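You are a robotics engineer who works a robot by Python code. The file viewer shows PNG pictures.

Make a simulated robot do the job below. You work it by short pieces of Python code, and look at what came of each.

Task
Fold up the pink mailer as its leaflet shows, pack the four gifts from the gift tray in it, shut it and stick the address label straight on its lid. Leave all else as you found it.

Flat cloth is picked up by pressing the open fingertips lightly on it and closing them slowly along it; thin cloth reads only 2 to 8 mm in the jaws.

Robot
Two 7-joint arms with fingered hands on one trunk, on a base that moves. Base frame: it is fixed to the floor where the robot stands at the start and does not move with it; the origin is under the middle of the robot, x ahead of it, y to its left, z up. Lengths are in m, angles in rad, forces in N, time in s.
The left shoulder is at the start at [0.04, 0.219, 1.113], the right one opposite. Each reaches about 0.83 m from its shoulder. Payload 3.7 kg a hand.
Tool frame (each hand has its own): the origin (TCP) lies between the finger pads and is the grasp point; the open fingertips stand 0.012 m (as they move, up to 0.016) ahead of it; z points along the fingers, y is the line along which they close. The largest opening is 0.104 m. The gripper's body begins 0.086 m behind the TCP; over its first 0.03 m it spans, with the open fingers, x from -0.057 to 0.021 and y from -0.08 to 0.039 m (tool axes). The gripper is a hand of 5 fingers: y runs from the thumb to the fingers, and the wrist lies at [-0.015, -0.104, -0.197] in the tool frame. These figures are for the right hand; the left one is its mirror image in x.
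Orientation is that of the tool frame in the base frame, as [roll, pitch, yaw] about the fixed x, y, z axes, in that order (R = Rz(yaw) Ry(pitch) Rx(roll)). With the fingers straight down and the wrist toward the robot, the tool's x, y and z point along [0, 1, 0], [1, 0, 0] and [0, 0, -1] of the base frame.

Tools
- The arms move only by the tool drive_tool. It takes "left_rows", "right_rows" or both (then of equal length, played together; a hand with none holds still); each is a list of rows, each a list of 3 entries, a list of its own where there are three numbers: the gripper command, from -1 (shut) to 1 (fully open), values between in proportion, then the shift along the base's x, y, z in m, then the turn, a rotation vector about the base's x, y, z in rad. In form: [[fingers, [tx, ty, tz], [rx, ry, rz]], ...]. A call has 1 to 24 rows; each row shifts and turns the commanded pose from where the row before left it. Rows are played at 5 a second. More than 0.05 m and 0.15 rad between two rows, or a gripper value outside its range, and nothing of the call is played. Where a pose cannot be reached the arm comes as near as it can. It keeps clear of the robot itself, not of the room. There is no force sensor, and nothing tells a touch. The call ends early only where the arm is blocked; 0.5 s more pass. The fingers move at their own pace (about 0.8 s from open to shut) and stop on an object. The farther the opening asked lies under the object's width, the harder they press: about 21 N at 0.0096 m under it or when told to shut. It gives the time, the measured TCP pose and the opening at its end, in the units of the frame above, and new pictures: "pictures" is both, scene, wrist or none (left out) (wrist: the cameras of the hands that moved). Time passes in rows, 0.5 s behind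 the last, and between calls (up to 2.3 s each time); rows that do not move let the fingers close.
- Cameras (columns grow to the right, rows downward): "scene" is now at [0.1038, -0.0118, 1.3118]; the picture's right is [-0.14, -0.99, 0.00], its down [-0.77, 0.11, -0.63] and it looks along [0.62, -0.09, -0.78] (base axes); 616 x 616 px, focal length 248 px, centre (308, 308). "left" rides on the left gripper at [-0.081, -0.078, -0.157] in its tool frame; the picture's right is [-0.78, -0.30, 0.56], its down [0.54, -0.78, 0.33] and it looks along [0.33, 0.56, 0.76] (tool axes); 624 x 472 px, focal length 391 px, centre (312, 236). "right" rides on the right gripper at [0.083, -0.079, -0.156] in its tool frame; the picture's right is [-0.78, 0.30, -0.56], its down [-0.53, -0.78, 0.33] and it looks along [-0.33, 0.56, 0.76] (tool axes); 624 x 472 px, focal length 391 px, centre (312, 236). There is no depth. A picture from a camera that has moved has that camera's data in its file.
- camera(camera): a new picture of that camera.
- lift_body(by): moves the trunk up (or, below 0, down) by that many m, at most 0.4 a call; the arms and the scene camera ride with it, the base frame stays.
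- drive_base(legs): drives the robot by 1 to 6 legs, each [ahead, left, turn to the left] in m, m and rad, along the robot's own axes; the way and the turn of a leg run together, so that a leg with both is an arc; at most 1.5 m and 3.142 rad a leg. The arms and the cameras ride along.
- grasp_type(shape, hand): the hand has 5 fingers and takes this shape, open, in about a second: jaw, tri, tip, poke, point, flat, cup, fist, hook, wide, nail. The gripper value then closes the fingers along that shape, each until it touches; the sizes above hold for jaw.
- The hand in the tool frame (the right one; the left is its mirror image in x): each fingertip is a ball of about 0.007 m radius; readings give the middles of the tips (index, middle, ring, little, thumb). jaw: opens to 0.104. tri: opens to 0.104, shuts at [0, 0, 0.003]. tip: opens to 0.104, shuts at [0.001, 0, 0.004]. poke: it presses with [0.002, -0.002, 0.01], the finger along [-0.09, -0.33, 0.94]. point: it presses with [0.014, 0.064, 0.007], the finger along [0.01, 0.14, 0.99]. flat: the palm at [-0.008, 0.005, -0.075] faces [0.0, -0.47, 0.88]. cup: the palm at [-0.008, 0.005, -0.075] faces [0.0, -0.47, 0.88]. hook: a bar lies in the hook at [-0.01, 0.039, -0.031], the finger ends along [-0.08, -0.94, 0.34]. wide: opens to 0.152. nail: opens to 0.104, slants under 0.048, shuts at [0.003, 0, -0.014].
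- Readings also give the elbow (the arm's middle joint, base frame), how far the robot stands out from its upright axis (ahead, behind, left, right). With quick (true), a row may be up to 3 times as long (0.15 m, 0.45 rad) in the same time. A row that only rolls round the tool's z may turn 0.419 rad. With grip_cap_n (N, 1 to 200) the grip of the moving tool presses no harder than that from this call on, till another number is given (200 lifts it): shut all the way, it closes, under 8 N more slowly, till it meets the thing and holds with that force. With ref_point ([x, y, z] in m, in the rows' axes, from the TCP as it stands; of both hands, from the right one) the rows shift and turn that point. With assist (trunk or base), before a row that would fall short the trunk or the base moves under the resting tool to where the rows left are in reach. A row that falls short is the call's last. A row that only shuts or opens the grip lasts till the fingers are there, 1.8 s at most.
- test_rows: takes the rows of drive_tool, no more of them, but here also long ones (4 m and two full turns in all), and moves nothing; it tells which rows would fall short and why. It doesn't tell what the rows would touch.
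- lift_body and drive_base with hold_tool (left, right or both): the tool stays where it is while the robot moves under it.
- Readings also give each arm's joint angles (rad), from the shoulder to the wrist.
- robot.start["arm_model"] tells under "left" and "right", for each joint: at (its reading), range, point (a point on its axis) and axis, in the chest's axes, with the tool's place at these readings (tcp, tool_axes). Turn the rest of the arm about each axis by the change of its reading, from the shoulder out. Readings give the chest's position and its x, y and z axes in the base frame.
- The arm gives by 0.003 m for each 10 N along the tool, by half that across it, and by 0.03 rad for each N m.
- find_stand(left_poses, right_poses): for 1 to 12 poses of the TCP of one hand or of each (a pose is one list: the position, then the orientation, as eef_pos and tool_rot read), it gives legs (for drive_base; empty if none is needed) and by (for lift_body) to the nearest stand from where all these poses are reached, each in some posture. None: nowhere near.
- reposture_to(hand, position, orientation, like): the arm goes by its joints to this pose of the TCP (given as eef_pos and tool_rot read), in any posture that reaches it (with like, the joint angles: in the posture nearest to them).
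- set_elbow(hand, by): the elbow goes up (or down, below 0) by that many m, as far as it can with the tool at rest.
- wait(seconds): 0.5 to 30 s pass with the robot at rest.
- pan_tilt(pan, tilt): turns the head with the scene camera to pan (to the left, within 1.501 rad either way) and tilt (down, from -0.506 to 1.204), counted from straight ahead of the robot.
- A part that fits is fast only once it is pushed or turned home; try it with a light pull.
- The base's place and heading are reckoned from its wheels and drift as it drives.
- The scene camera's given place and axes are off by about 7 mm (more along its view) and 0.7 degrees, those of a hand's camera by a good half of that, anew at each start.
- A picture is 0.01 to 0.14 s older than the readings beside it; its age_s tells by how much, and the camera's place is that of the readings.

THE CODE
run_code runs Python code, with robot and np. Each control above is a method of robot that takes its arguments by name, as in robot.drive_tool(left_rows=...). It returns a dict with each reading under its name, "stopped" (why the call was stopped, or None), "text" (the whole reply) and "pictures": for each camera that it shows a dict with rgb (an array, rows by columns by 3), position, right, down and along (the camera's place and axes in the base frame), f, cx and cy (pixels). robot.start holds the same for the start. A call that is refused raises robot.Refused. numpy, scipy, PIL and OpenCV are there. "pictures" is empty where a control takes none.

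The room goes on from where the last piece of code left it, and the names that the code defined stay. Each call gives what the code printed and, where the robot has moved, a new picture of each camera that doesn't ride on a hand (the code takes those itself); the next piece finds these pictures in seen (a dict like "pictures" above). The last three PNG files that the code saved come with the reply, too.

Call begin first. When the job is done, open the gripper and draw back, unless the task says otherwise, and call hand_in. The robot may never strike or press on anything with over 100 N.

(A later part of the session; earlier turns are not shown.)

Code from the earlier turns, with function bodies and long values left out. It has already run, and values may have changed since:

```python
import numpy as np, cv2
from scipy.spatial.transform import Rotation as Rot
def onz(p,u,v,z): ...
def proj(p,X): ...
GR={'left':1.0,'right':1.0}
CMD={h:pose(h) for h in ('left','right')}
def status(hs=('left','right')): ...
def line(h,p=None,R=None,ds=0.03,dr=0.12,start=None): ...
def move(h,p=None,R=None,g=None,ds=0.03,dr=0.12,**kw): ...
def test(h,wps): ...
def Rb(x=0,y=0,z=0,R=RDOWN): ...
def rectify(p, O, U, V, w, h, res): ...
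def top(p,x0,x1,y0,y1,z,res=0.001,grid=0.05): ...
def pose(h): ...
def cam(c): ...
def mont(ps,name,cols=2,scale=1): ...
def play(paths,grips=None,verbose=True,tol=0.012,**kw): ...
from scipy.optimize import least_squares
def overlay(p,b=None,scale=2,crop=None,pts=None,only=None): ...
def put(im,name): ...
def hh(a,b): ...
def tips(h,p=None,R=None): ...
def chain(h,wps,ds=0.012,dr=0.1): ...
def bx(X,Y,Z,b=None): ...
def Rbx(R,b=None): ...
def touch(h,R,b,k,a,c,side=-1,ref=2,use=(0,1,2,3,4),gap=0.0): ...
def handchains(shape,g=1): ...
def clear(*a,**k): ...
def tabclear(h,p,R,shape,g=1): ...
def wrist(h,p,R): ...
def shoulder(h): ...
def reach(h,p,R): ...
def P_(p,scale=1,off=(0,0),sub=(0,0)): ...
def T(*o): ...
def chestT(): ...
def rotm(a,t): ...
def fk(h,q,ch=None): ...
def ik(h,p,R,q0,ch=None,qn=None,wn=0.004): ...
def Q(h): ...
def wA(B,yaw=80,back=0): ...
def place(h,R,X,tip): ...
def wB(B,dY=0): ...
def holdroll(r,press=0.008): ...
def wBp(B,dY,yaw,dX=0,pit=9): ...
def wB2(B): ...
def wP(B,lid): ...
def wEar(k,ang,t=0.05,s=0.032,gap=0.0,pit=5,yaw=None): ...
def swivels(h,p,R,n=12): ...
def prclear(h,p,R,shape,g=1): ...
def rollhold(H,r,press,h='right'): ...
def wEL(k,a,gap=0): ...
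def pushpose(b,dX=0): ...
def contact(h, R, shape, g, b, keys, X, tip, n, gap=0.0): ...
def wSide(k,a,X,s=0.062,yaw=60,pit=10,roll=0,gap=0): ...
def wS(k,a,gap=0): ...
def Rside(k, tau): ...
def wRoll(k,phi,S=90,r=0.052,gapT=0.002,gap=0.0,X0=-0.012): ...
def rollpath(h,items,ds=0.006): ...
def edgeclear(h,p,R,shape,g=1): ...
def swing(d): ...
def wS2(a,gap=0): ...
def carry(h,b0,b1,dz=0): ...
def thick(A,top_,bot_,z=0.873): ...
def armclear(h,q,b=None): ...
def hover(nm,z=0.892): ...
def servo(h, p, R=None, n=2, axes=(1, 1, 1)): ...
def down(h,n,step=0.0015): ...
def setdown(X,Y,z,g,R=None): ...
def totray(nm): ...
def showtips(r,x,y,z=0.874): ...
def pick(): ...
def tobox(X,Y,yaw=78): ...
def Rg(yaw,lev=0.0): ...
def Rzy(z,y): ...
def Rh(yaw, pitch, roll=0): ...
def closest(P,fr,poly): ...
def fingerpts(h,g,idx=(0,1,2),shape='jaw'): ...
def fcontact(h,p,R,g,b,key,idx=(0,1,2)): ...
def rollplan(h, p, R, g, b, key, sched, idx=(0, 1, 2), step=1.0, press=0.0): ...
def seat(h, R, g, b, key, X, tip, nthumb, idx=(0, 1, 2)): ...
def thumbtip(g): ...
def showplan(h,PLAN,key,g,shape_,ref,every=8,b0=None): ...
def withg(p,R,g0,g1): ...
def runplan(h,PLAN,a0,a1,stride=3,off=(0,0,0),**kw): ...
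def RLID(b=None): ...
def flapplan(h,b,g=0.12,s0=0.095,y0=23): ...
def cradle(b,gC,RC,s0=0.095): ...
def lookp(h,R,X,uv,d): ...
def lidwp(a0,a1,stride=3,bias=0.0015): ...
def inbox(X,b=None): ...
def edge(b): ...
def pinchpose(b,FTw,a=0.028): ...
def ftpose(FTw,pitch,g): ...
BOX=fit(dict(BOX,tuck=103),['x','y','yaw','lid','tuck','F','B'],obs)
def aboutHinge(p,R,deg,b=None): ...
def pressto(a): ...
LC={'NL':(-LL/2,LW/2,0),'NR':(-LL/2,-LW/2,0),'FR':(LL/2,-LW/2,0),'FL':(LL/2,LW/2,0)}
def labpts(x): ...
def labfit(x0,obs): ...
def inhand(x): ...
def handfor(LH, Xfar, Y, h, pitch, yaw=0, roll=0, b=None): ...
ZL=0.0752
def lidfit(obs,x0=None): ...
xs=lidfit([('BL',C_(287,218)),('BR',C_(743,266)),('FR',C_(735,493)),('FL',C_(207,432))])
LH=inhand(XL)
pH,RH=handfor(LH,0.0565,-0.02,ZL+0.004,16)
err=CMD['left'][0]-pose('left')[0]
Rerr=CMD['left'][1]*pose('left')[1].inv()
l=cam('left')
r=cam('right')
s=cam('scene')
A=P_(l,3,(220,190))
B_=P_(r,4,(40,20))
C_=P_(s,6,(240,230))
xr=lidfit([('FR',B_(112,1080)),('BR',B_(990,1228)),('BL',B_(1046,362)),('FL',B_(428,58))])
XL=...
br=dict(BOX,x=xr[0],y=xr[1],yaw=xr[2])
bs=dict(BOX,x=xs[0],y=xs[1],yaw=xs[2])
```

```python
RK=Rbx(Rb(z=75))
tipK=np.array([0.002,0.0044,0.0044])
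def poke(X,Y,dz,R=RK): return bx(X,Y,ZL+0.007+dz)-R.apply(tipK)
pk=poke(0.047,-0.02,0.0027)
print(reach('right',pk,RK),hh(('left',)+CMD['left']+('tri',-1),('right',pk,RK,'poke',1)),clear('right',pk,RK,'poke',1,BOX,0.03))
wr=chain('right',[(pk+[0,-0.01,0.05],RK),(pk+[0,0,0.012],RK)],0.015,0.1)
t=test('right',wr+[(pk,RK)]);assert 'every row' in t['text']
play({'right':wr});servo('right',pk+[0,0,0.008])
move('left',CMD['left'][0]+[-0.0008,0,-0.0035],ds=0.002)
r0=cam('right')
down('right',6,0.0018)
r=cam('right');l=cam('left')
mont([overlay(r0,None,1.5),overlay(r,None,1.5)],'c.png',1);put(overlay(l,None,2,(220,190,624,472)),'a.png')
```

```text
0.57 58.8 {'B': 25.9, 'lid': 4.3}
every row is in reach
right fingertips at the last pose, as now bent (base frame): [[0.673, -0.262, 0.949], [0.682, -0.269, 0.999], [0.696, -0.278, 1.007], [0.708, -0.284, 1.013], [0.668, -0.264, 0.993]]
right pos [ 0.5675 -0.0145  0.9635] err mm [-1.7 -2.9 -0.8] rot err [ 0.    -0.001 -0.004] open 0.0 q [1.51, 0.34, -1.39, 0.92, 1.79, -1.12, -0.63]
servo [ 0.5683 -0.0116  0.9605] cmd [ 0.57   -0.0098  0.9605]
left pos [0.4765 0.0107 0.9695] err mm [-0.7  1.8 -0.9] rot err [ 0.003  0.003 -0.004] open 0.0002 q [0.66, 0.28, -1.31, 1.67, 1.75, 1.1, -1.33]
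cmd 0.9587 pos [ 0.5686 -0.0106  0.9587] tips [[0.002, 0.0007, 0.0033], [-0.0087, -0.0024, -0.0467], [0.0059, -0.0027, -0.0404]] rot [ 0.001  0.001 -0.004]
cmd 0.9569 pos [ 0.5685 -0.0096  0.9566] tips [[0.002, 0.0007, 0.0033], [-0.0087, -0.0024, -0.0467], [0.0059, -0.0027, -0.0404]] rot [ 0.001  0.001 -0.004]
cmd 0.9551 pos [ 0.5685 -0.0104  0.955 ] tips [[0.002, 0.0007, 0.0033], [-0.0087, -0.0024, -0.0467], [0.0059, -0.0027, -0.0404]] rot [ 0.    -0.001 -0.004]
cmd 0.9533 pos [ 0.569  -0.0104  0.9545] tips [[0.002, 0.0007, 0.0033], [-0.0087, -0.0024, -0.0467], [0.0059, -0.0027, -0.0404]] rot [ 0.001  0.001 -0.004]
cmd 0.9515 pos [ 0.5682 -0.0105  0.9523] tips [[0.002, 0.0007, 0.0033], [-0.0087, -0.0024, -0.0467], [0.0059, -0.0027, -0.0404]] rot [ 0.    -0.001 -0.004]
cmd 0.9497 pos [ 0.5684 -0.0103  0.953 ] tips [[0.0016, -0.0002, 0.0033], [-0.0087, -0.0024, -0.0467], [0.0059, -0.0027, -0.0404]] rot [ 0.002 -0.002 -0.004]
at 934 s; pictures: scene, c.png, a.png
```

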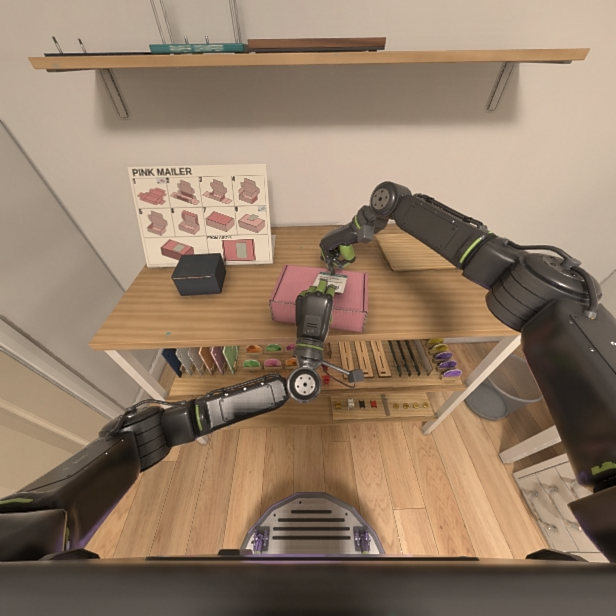

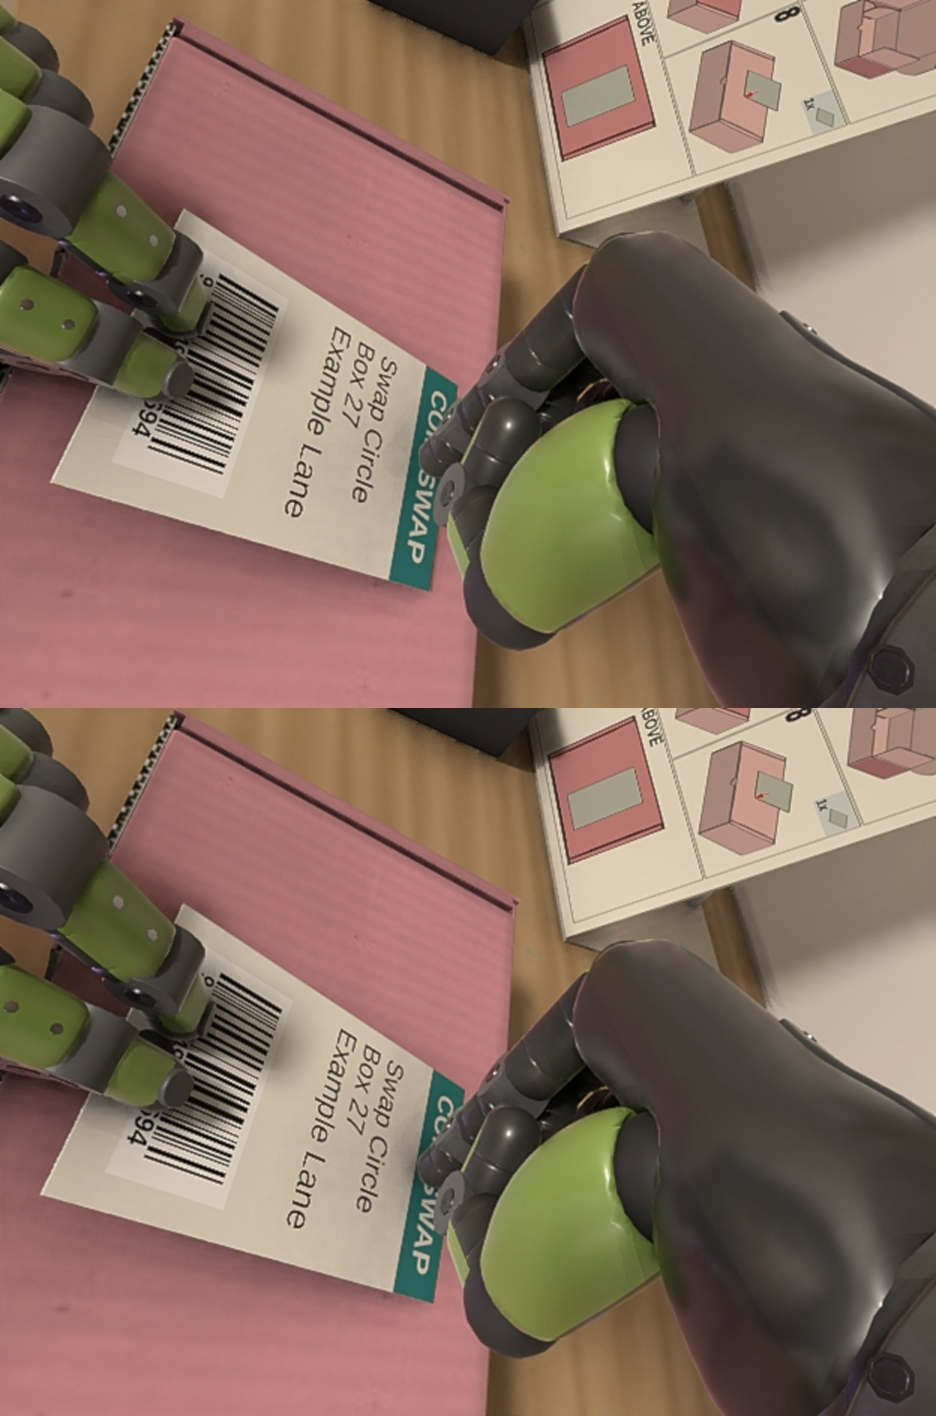

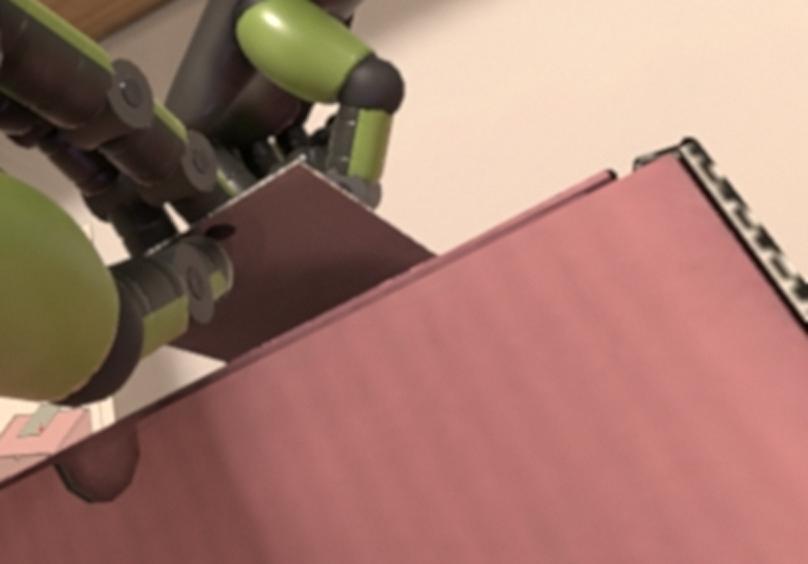

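```python
status()
print(CMD['left'][0],CMD['right'][0],GR)
s=cam('scene');l=cam('left');r=cam('right')
put(s['rgb'],'s.png');put(l['rgb'],'l.png');put(r['rgb'],'r.png')
```

```text
left pos [0.4763 0.0103 0.9693] err mm [-0.9  1.4 -1.1] rot err [ 0.003  0.002 -0.001] open 0.0002 q [0.66, 0.28, -1.31, 1.67, 1.75, 1.1, -1.33]
right pos [ 0.5684 -0.0103  0.953 ] err mm [-1.6 -0.5  3.3] rot err [ 0.002 -0.002 -0.004] open 0.0 q [1.49, 0.33, -1.38, 0.91, 1.78, -1.11, -0.65]
[0.47721084 0.00894745 0.97038348] [ 0.56997154 -0.00979395  0.9497    ] {'left': -1, 'right': 1.0}
at 934 s; pictures: s.png, l.png, r.png
```

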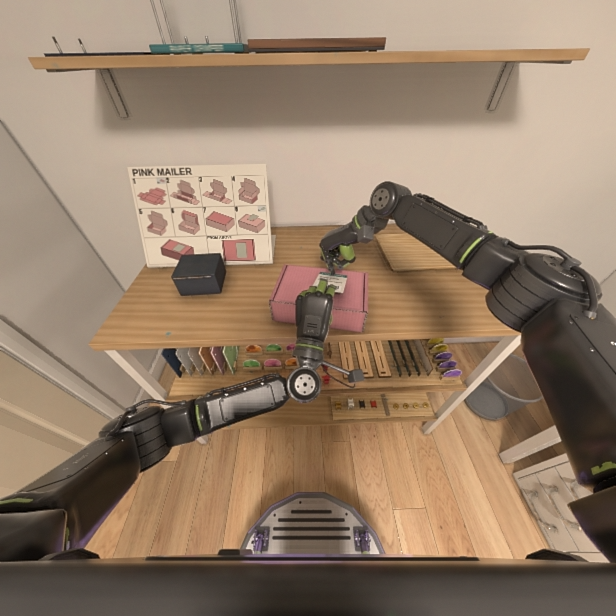

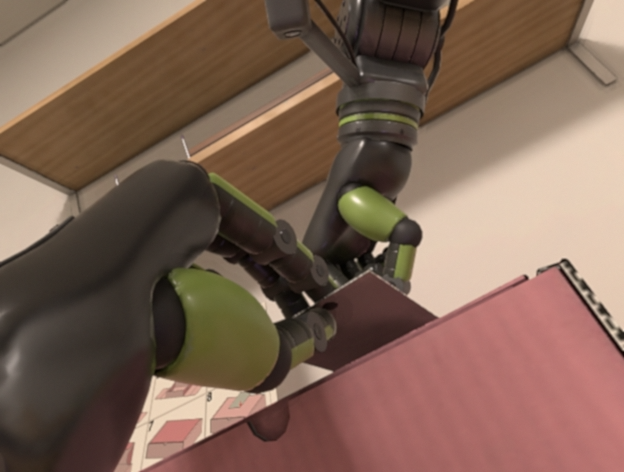

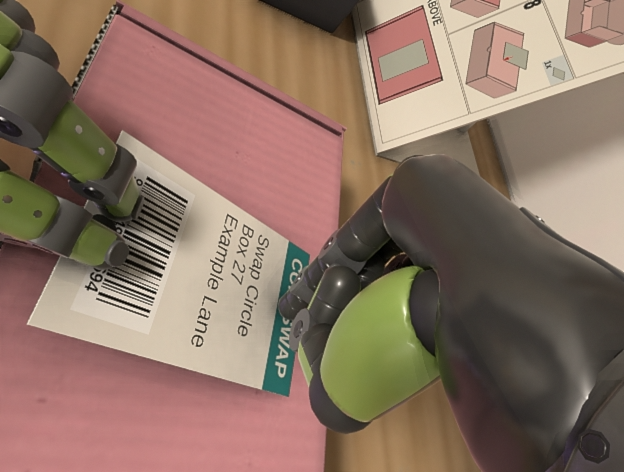

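```python
print(CMD['left'][1].as_matrix().round(3))
print(tips('left'))
move('right',CMD['right'][0]-[0,0,0.0015])
print(pose('right')[0])
p0,R0=CMD['left']
yv=R0.apply([0,1,0]);print(yv)
rows=[(p0+yv*0.026*(g+1)*0.85,R0,g) for g in (-0.9,-0.8,-0.7,-0.6)]
res=play(*rollpath('left',rows,0.01))
print(tips('left'));status()
l=cam('left');r=cam('right')
put(l['rgb'],'l.png');put(r['rgb'],'r.png')
```

```text
[[ 0.195  0.168  0.966]
 [ 0.981 -0.028 -0.193]
 [-0.005  0.985 -0.171]]
[[4.78814899e-01 1.39426681e-04 9.71786761e-01]
 [4.81161531e-01 1.83354975e-02 9.72565430e-01]
 [4.17954091e-01 4.71296403e-02 9.76500765e-01]
 [4.15138041e-01 6.10524562e-02 9.75804301e-01]
 [4.76522151e-01 1.04580441e-02 9.60731923e-01]]
right pos [ 0.5684 -0.0104  0.9525] err mm [-1.6 -0.6  4.3] rot err [ 0.004 -0.003 -0.005] open 0.0 q [1.48, 0.33, -1.38, 0.91, 1.78, -1.1, -0.64]
[ 0.56839762 -0.01041128  0.9525    ]
[ 0.16842883 -0.02828964  0.98530778]
left pos [0.4789 0.0102 0.9811] err mm [0.2 1.5 2. ] rot err [ 0.003  0.002 -0.001] open 0.0244 q [0.67, 0.28, -1.3, 1.69, 1.78, 1.09, -1.36]
[[4.83603502e-01 3.28739434e-04 9.97129246e-01]
 [4.88032465e-01 1.78006463e-02 9.97625990e-01]
 [4.23342697e-01 4.58211214e-02 9.84938325e-01]
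 [4.20257531e-01 5.94917133e-02 9.84178940e-01]
 [4.76433277e-01 1.04136089e-02 9.56856510e-01]]
left pos [0.4789 0.0102 0.9811] err mm [0.2 1.5 2. ] rot err [ 0.003  0.002 -0.001] open 0.0244 q [0.67, 0.28, -1.3, 1.69, 1.78, 1.09, -1.36]
right pos [ 0.57   -0.0107  0.9499] err mm [ 0.  -0.9  1.7] rot err [ 0.004 -0.002 -0.004] open 0.0 q [1.48, 0.33, -1.38, 0.91, 1.78, -1.11, -0.64]
at 936 s; pictures: scene, l.png, r.png
```

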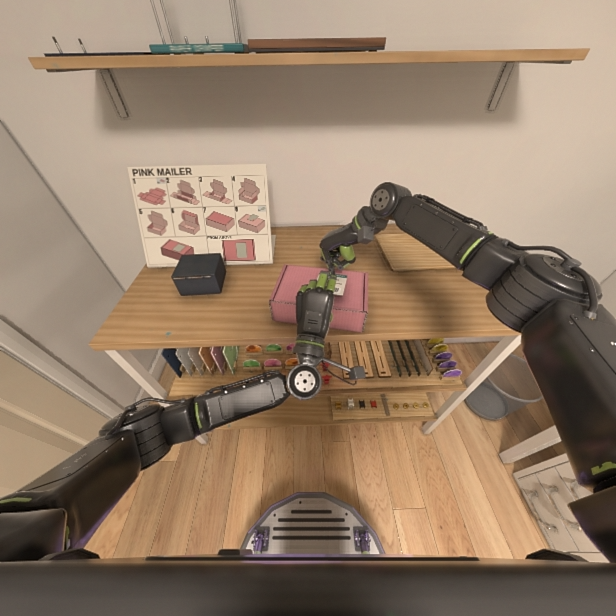

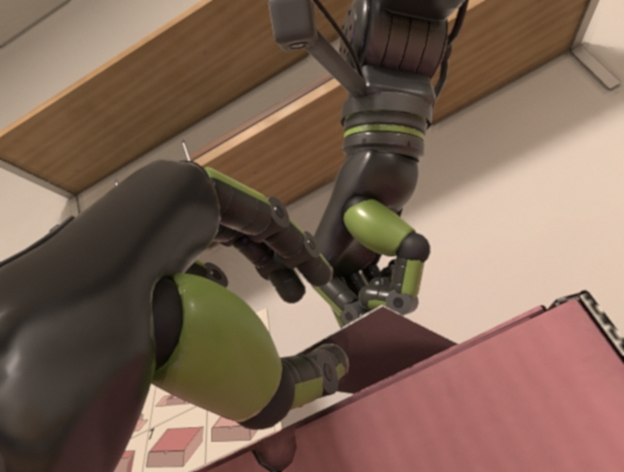

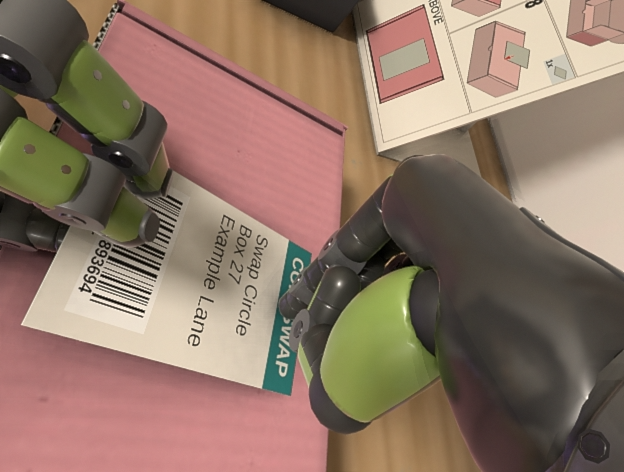

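```python
move('right',CMD['right'][0]-[0,0,0.002])
p0,R0=CMD['left']
ex=Rbx(Rb()).apply([1,0,0]);print(ex, inbox(tips('left')[4]))
move('left',p0-ex*0.012-[0,0,0.002],ds=0.004)
print(inbox(tips('left')[4]));status()
l=cam('left');r=cam('right')
put(l['rgb'],'l.png');put(r['rgb'],'r.png')
```

```text
right pos [ 0.5684 -0.0092  0.9508] err mm [-1.5  0.6  4.6] rot err [ 0.007 -0.003 -0.003] open 0.0 q [1.48, 0.33, -1.38, 0.9, 1.78, -1.1, -0.65]
[0.17106936 0.98525899 0.        ] [-0.0455532  -0.01870902  0.09697227]
left pos [ 0.4761 -0.0024  0.9771] err mm [-0.6  0.7  0. ] rot err [ 0.002  0.001 -0.006] open 0.0221 q [0.66, 0.25, -1.3, 1.66, 1.76, 1.1, -1.36]
[-0.0450554  -0.03147021  0.09270681]
left pos [ 0.4761 -0.0024  0.9771] err mm [-0.6  0.7  0. ] rot err [ 0.002  0.001 -0.006] open 0.0221 q [0.66, 0.25, -1.3, 1.66, 1.76, 1.1, -1.36]
right pos [ 0.5683 -0.0093  0.9503] err mm [-1.6  0.5  4.1] rot err [ 0.007 -0.003 -0.003] open 0.0 q [1.48, 0.33, -1.38, 0.9, 1.78, -1.1, -0.65]
at 939 s; pictures: scene, l.png, r.png
```

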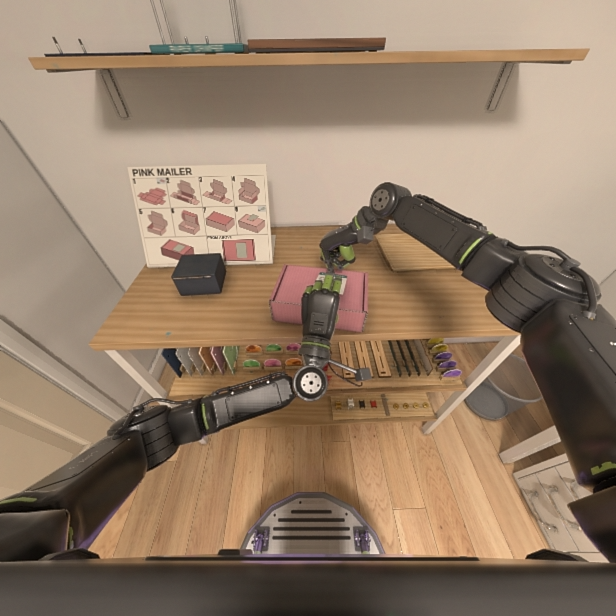

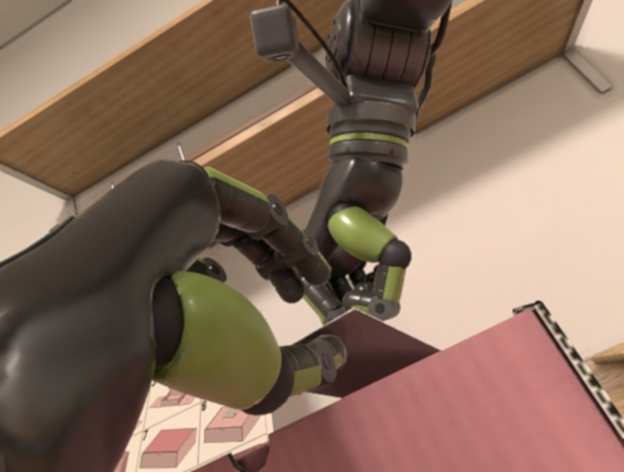

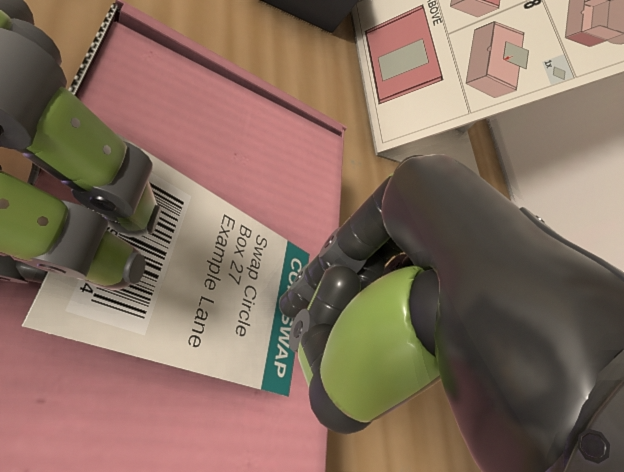

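```python
ex=bx(1,0,0)-bx(0,0,0);ey=bx(0,1,0)-bx(0,0,0);print(ex,ey)
p0,R0=CMD['left']
move('left',p0+ey*0.008-ex*0.006,ds=0.003)
print(inbox(tips('left')[4]))
r1=cam('right')
move('left',CMD['left'][0]-ex*0.012-[0,0,0.002],ds=0.002)
print(inbox(tips('left')[4]));status()
l=cam('left');r=cam('right')
put(r1['rgb'],'r1.png');put(l['rgb'],'l.png');put(r['rgb'],'r.png')
```

```text
[ 0.98525899 -0.17106936  0.        ] [0.17106936 0.98525899 0.        ]
left pos [0.4716 0.0062 0.9775] err mm [-0.5  0.4  0.4] rot err [ 0.002  0.002 -0.004] open 0.0236 q [0.65, 0.27, -1.3, 1.69, 1.76, 1.1, -1.37]
[-0.05222497 -0.02471054  0.09404223]
left pos [0.4608 0.0088 0.9747] err mm [ 0.5  0.9 -0.4] rot err [ 0.003  0.003 -0.004] open 0.0231 q [0.63, 0.29, -1.3, 1.73, 1.75, 1.11, -1.38]
[-0.06356264 -0.0233982   0.09015737]
left pos [0.4608 0.0088 0.9747] err mm [ 0.5  0.9 -0.4] rot err [ 0.003  0.003 -0.004] open 0.0231 q [0.63, 0.29, -1.3, 1.73, 1.75, 1.11, -1.38]
right pos [ 0.5693 -0.0087  0.9493] err mm [-0.7  1.1  3.1] rot err [ 0.003 -0.    -0.004] open 0.0 q [1.48, 0.33, -1.38, 0.91, 1.78, -1.1, -0.65]
at 942 s; pictures: scene, r1.png, l.png, r.png
```

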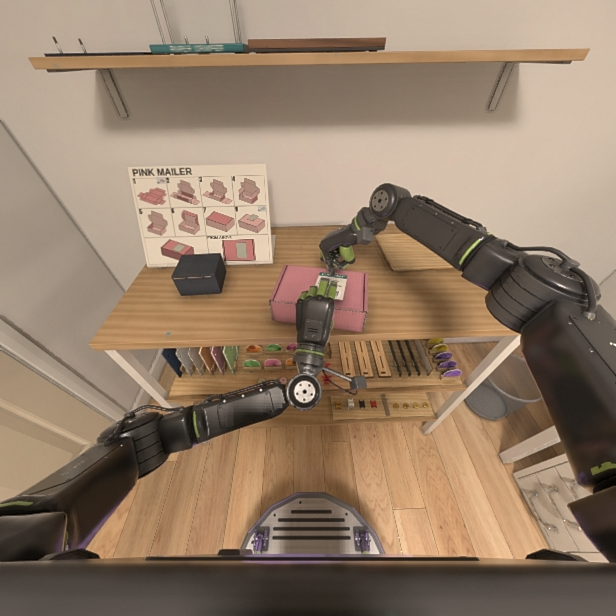

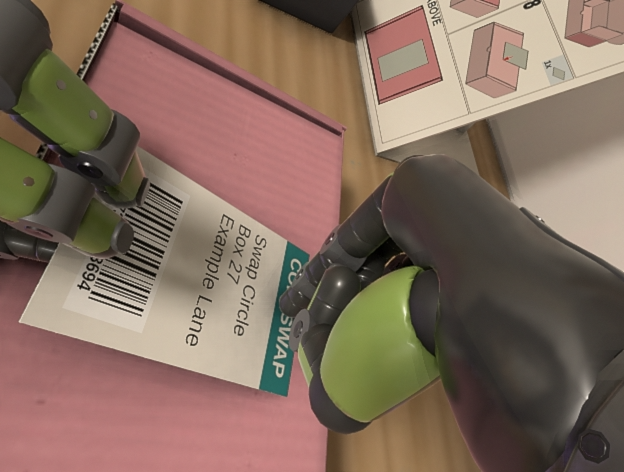

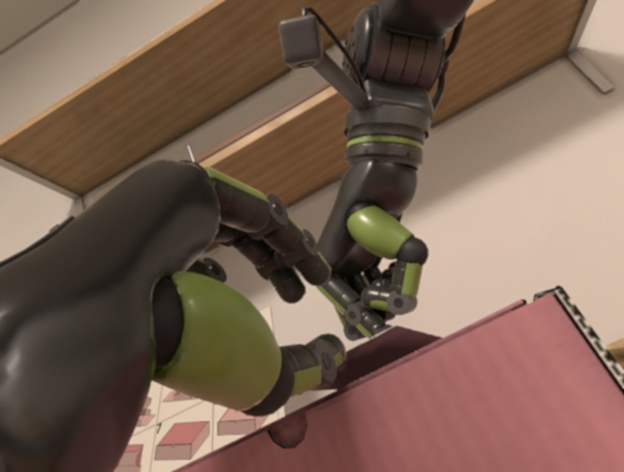

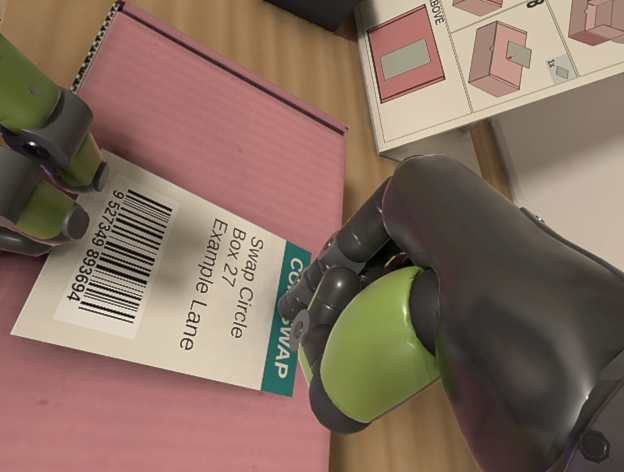

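```python
move('left',CMD['left'][0]-ex*0.012,ds=0.002)
print(inbox(tips('left')[4]));status()
l=cam('left');r=cam('right')
put(l['rgb'],'l.png');put(r['rgb'],'r.png')
```

```text
left pos [0.4486 0.0114 0.9753] err mm [0.1 1.5 0.2] rot err [ 0.002  0.003 -0.005] open 0.0218 q [0.62, 0.3, -1.32, 1.77, 1.75, 1.14, -1.4]
[-0.07454906 -0.0228248   0.09263325]
left pos [0.4486 0.0114 0.9753] err mm [0.1 1.5 0.2] rot err [ 0.002  0.003 -0.005] open 0.0218 q [0.62, 0.3, -1.32, 1.77, 1.75, 1.14, -1.4]
right pos [ 0.5686 -0.0088  0.9475] err mm [-1.4  1.   1.3] rot err [ 0.002  0.001 -0.004] open 0.0 q [1.48, 0.33, -1.38, 0.91, 1.78, -1.1, -0.65]
at 943 s; pictures: scene, l.png, r.png
```

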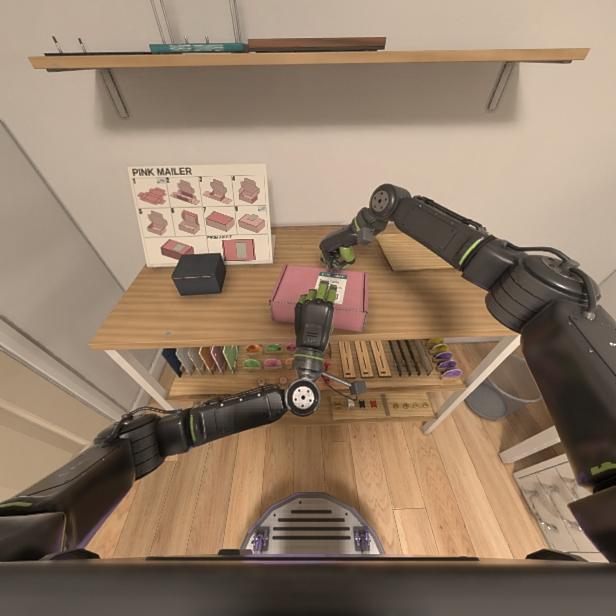

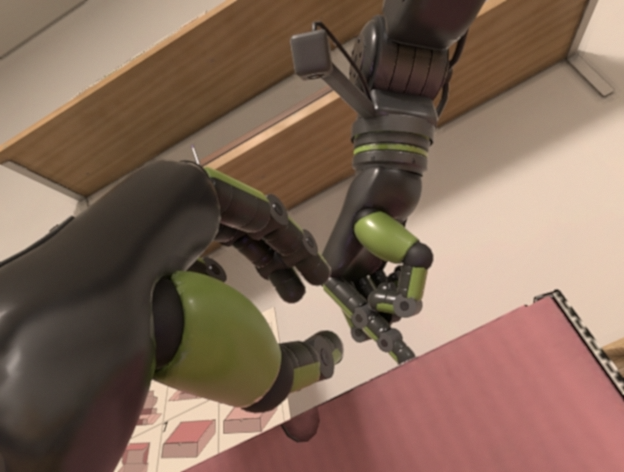

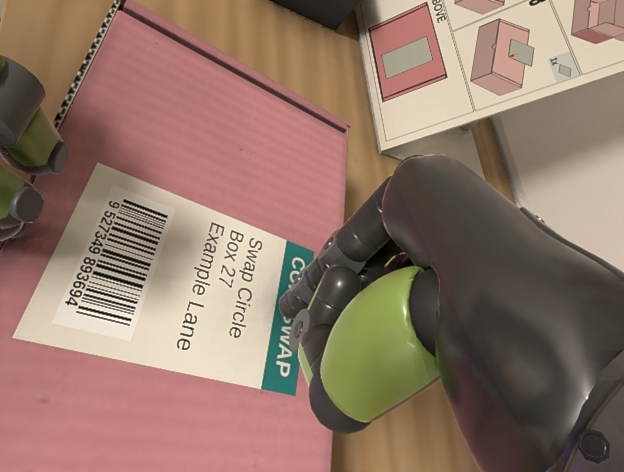

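```python
p0,R0=CMD['left']
move('left',p0-ex*0.03+[0,0,0.01],ds=0.01)
wps=line('left',p0-ex*0.03+[-0.0,0.10,0.04])
print(test('left',wps)['text'][:300])
print(LC)
```

```text
left pos [0.4193 0.0159 0.9846] err mm [ 0.4  0.9 -0.5] rot err [ 0.003  0.004 -0.004] open 0.0218 q [0.58, 0.34, -1.33, 1.89, 1.75, 1.16, -1.49]
every row is in reach
left fingertips at the last pose, as now bent (base frame): [[0.517, -0.164, 1.032], [0.518, -0.147, 1.03], [0.457, -0.126, 1.017], [0.451, -0.115, 1.017], [0.511, -0.155, 0.995]]
every row is in reach
left fingertips at the last pose, as now bent (base frame): [[0.517, -0.164, 1.032], [0.518, -0.147, 1.03], [0.457, -0.126, 1.017], [0.451, -0.115, 1.017], [0.511, -0.155, 0.995]]
{'NL': (-0.0565, 0.0381, 0), 'NR': (-0.0565, -0.0381, 0), 'FR': (0.0565, -0.0381, 0), 'FL': (0.0565, 0.0381, 0)}
at 945 s; pictures: scene
```

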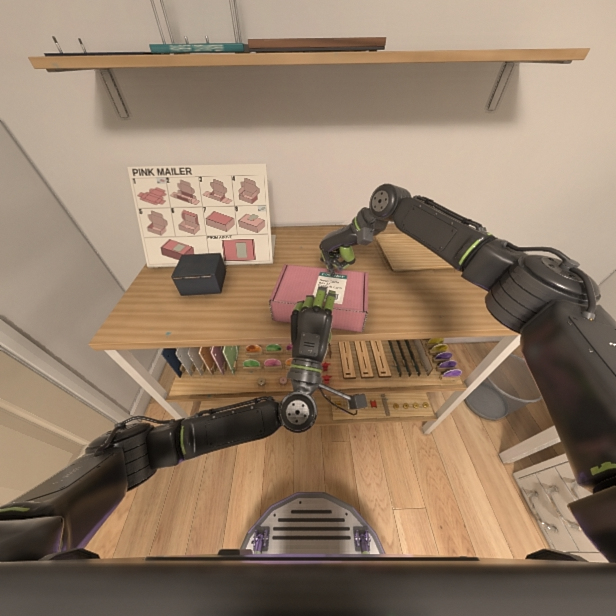

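```python
p0,R0=CMD['left']
wps=chain('left',[(p0+[0,0.03,0.04],R0),(p0+[0,0.20,0.07],R0)],0.03,0.12)
print(test('left',wps)['text'][:100])
play({'left':wps})
s=cam('scene');r=cam('right')
x=np.r_[bx(0,-0.02,ZL),0,0,BOX['yaw']]
pts=list(labpts(x).values())
put(overlay(s,None,6,(255,250,385,345),pts=pts),'s.png');put(overlay(r,None,2,None,pts=pts),'r.png')
put(top(r,0.43,0.63,-0.11,0.15,0.863+ZL,0.0003),'t.png')
```

```text
every row is in reach
left fingertips at the last pose, as now bent (base frame): [[0.504, -0.065, 1.072], [0.505, -0.048, 1.07], [0.444, -0.027, 1.057], [0.438, -0.016, 1.057], [0.498, -0.056, 1.035]]
every row is in reach
left fingertips at the last pose, as now bent (base frame): [[0.504, -0.065, 1
left pos [0.4193 0.2153 1.0543] err mm [ 0.4  0.3 -0.8] rot err [ 0.002  0.003 -0.004] open 0.0218 q [0.58, 1.01, -1.12, 2.28, 1.93, 1.03, -1.24]
at 947 s; pictures: scene, s.png, r.png, t.png
```

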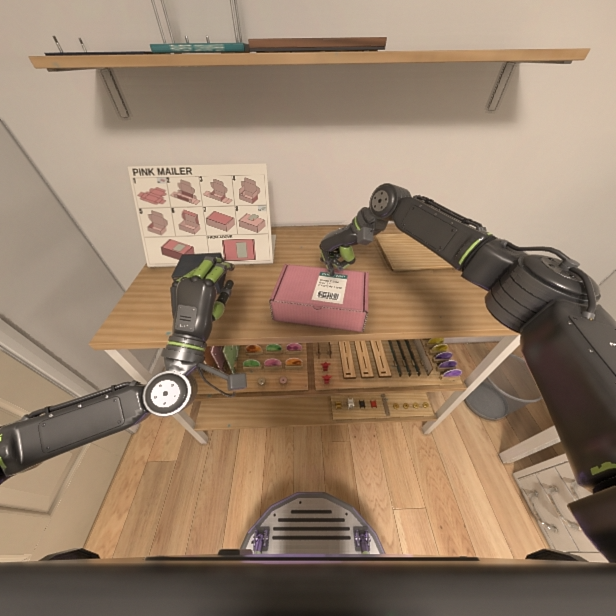

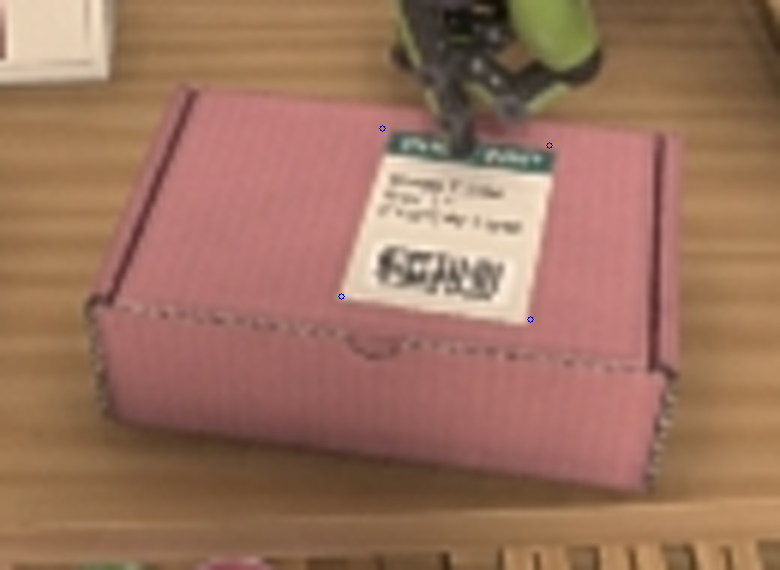

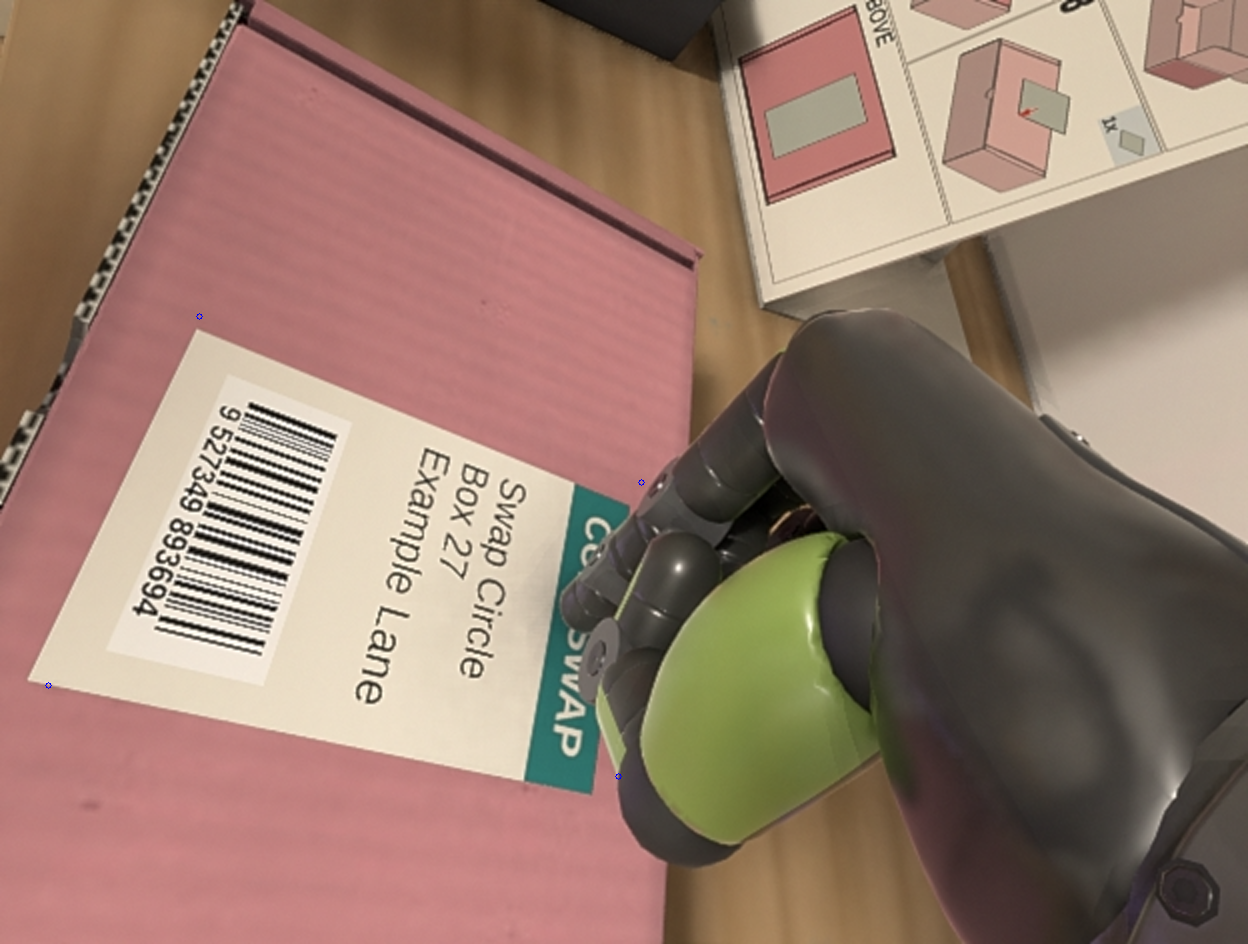

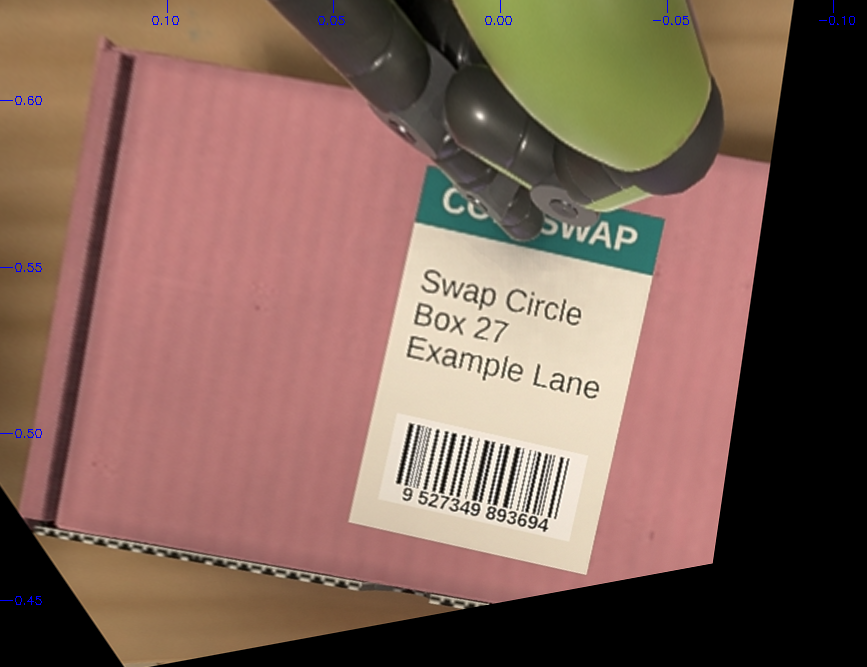

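```python
def boxtop(p,res=0.0003,z=None):
    z=ZL if z is None else z
    return rectify(p,bx(0.1,0.135,z),-ey,-ex,0.27,0.2,res).copy()
ims=[boxtop(r,res=0.0004)]
for i in range(2):
    move('right',CMD['right'][0]+ey*0.002,ds=0.001)
    r=cam('right');ims.append(boxtop(r,res=0.0004))
mont(ims,'m.png',2)
```

```text
right pos [ 0.5688 -0.0064  0.9462] err mm [-1.5  1.4  0. ] rot err [ 0.002  0.001 -0.003] open 0.0 q [1.48, 0.32, -1.38, 0.9, 1.78, -1.1, -0.64]
right pos [ 0.5691 -0.0052  0.9472] err mm [-1.6  0.7  1. ] rot err [ 0.001 -0.001 -0.003] open 0.0 q [1.48, 0.32, -1.38, 0.89, 1.78, -1.1, -0.65]
at 949 s; pictures: scene, m.png
```

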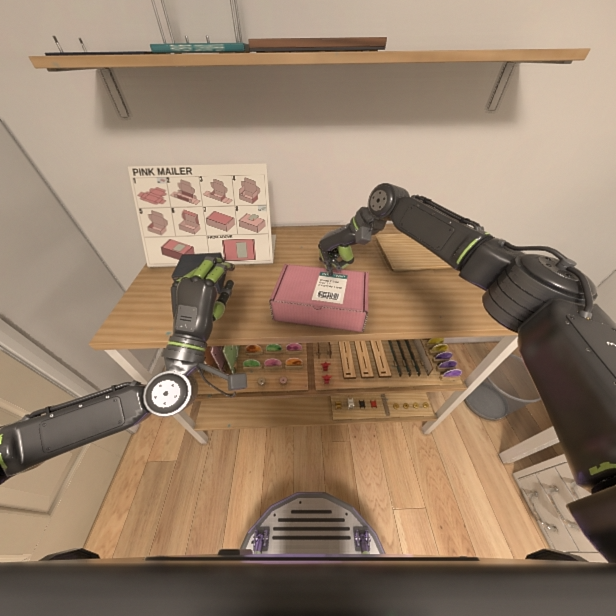

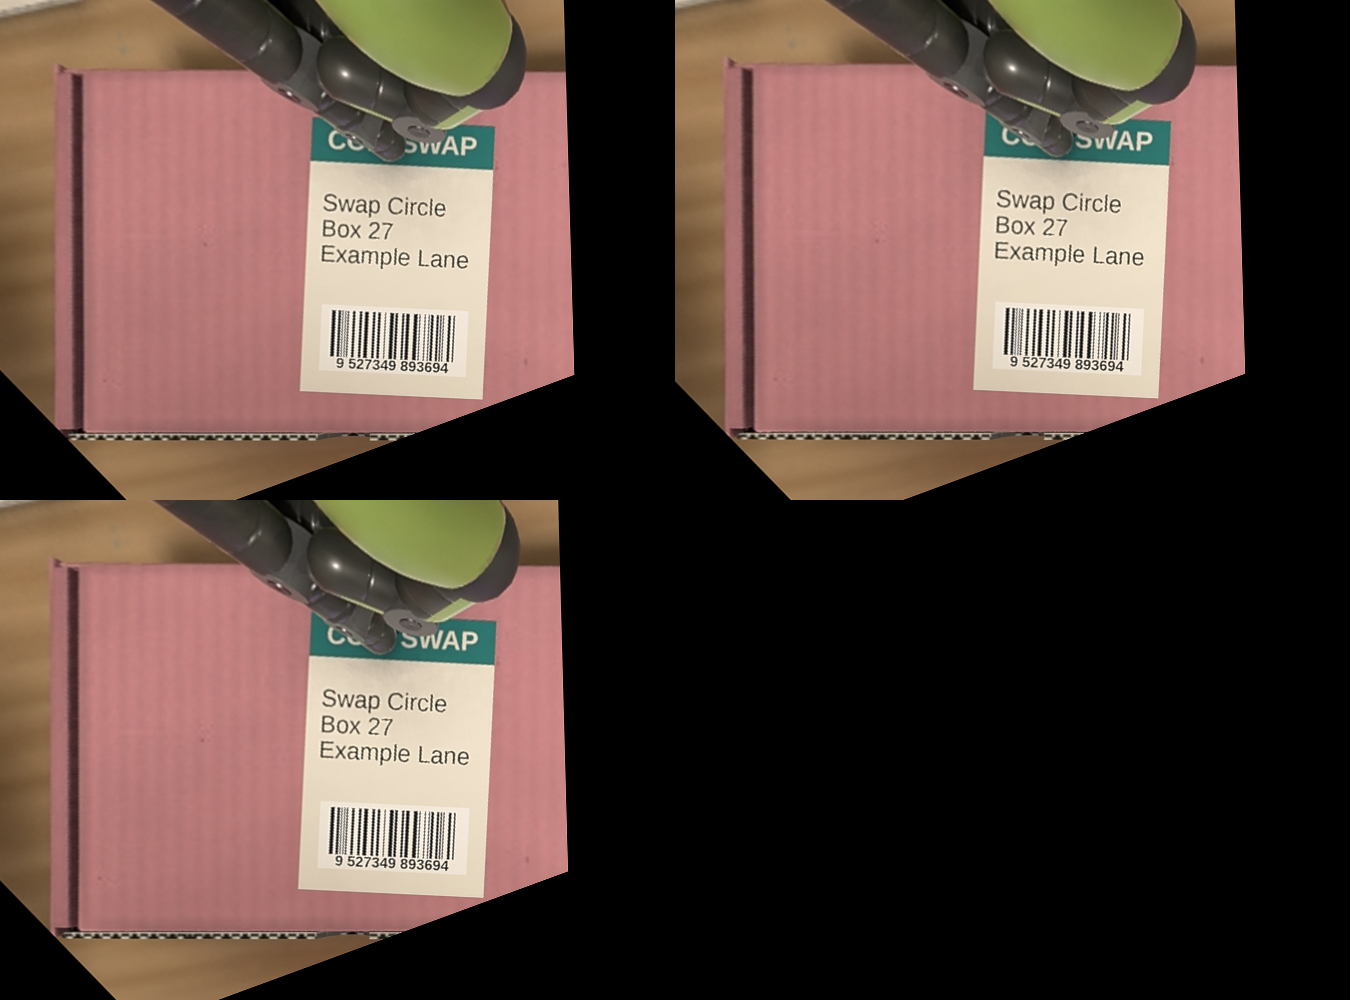

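```python
move('right',CMD['right'][0]-[0,0,0.002],ds=0.001)
r=cam('right');ims=[boxtop(r,res=0.0004)]
for i in range(2):
    move('right',CMD['right'][0]+ey*0.002,ds=0.001)
    r=cam('right');ims.append(boxtop(r,res=0.0004))
mont(ims,'m.png',2)
```

```text
right pos [ 0.5695 -0.0037  0.9479] err mm [-1.1  2.2  3.7] rot err [ 0.002 -0.001 -0.003] open 0.0 q [1.48, 0.32, -1.38, 0.9, 1.77, -1.1, -0.64]
right pos [ 0.569  -0.004   0.9466] err mm [-2.  -0.2  2.4] rot err [-0.    -0.002 -0.003] open 0.0 q [1.48, 0.31, -1.38, 0.89, 1.77, -1.1, -0.65]
right pos [ 0.569  -0.0017  0.9466] err mm [-2.3  0.2  2.4] rot err [-0.    -0.002 -0.003] open 0.0 q [1.48, 0.31, -1.38, 0.89, 1.77, -1.1, -0.64]
at 951 s; pictures: scene, m.png
```

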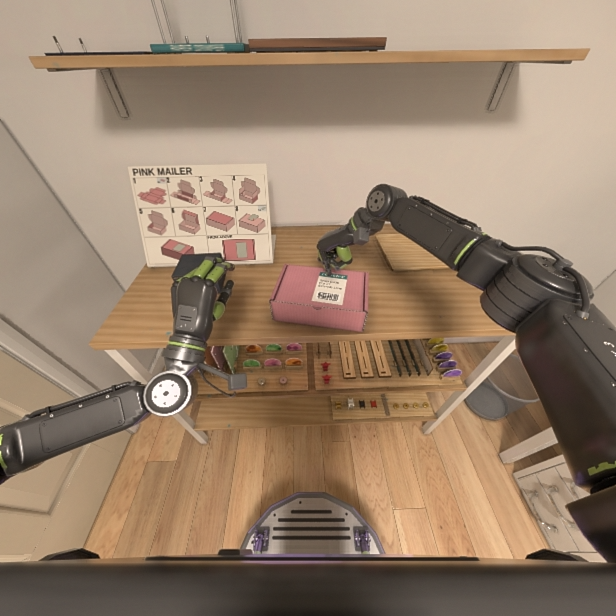

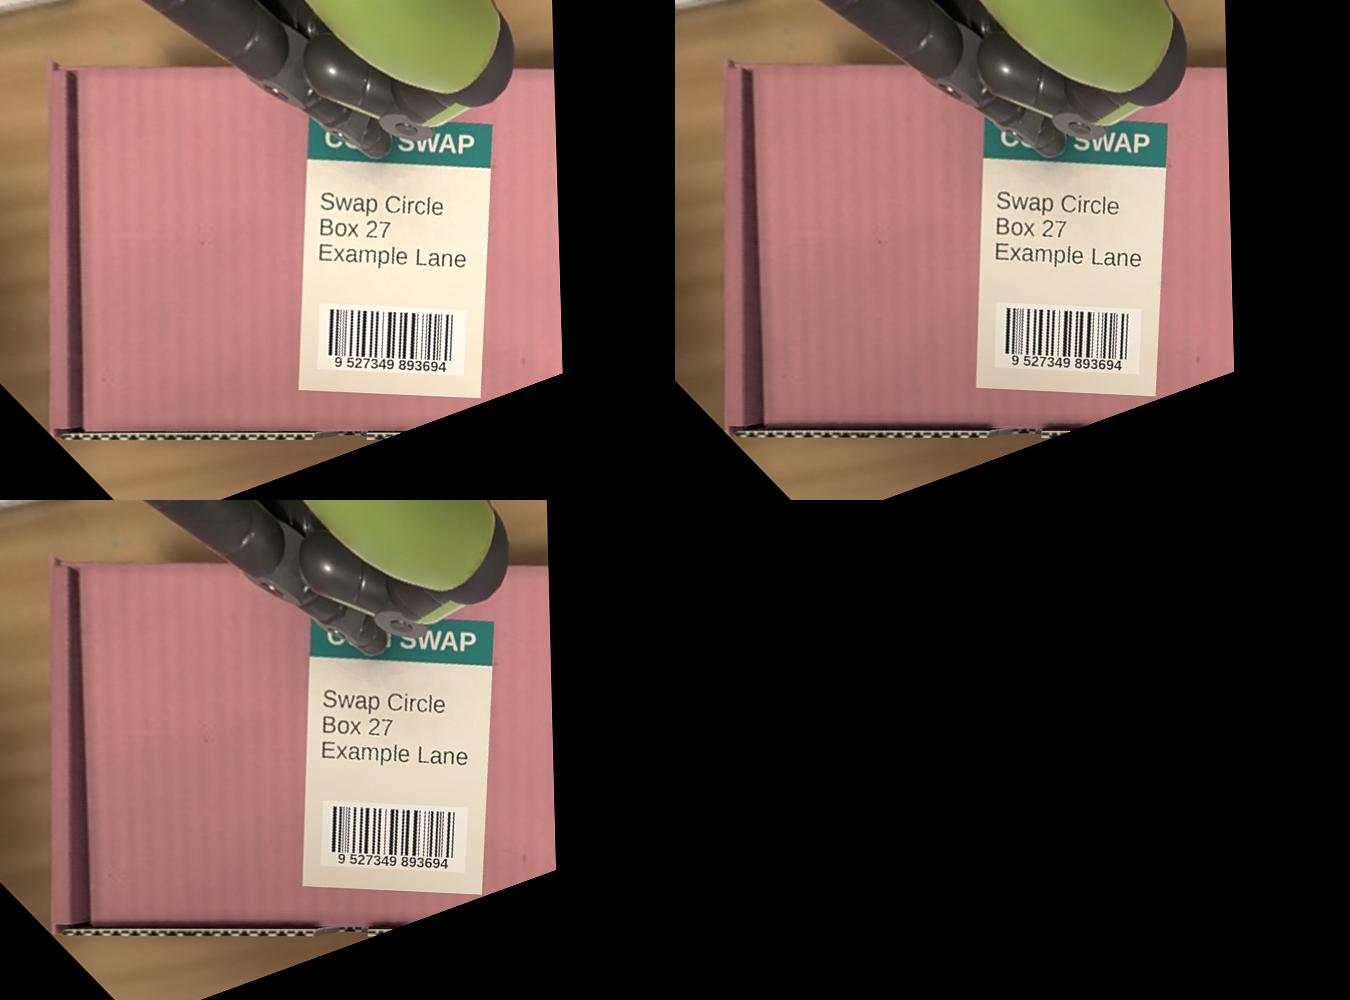

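```python
move('right',CMD['right'][0]+[0,0,0.006],ds=0.002)
move('right',CMD['right'][0]+[0,0,0.02],ds=0.01)
r=cam('right');s=cam('scene')
put(boxtop(r),'t.png');put(overlay(s,None,6,(255,250,385,345)),'s.png');put(r['rgb'],'r.png')
```

```text
right pos [0.5695 0.     0.9499] err mm [-1.8  1.9 -0.3] rot err [-0.003  0.    -0.003] open 0.0 q [1.49, 0.31, -1.38, 0.89, 1.77, -1.11, -0.64]
right pos [ 0.5686 -0.0024  0.9692] err mm [-2.7 -0.5 -1. ] rot err [-0.001 -0.001 -0.003] open 0.0 q [1.52, 0.31, -1.36, 0.89, 1.77, -1.14, -0.63]
at 953 s; pictures: scene, t.png, s.png, r.png
```

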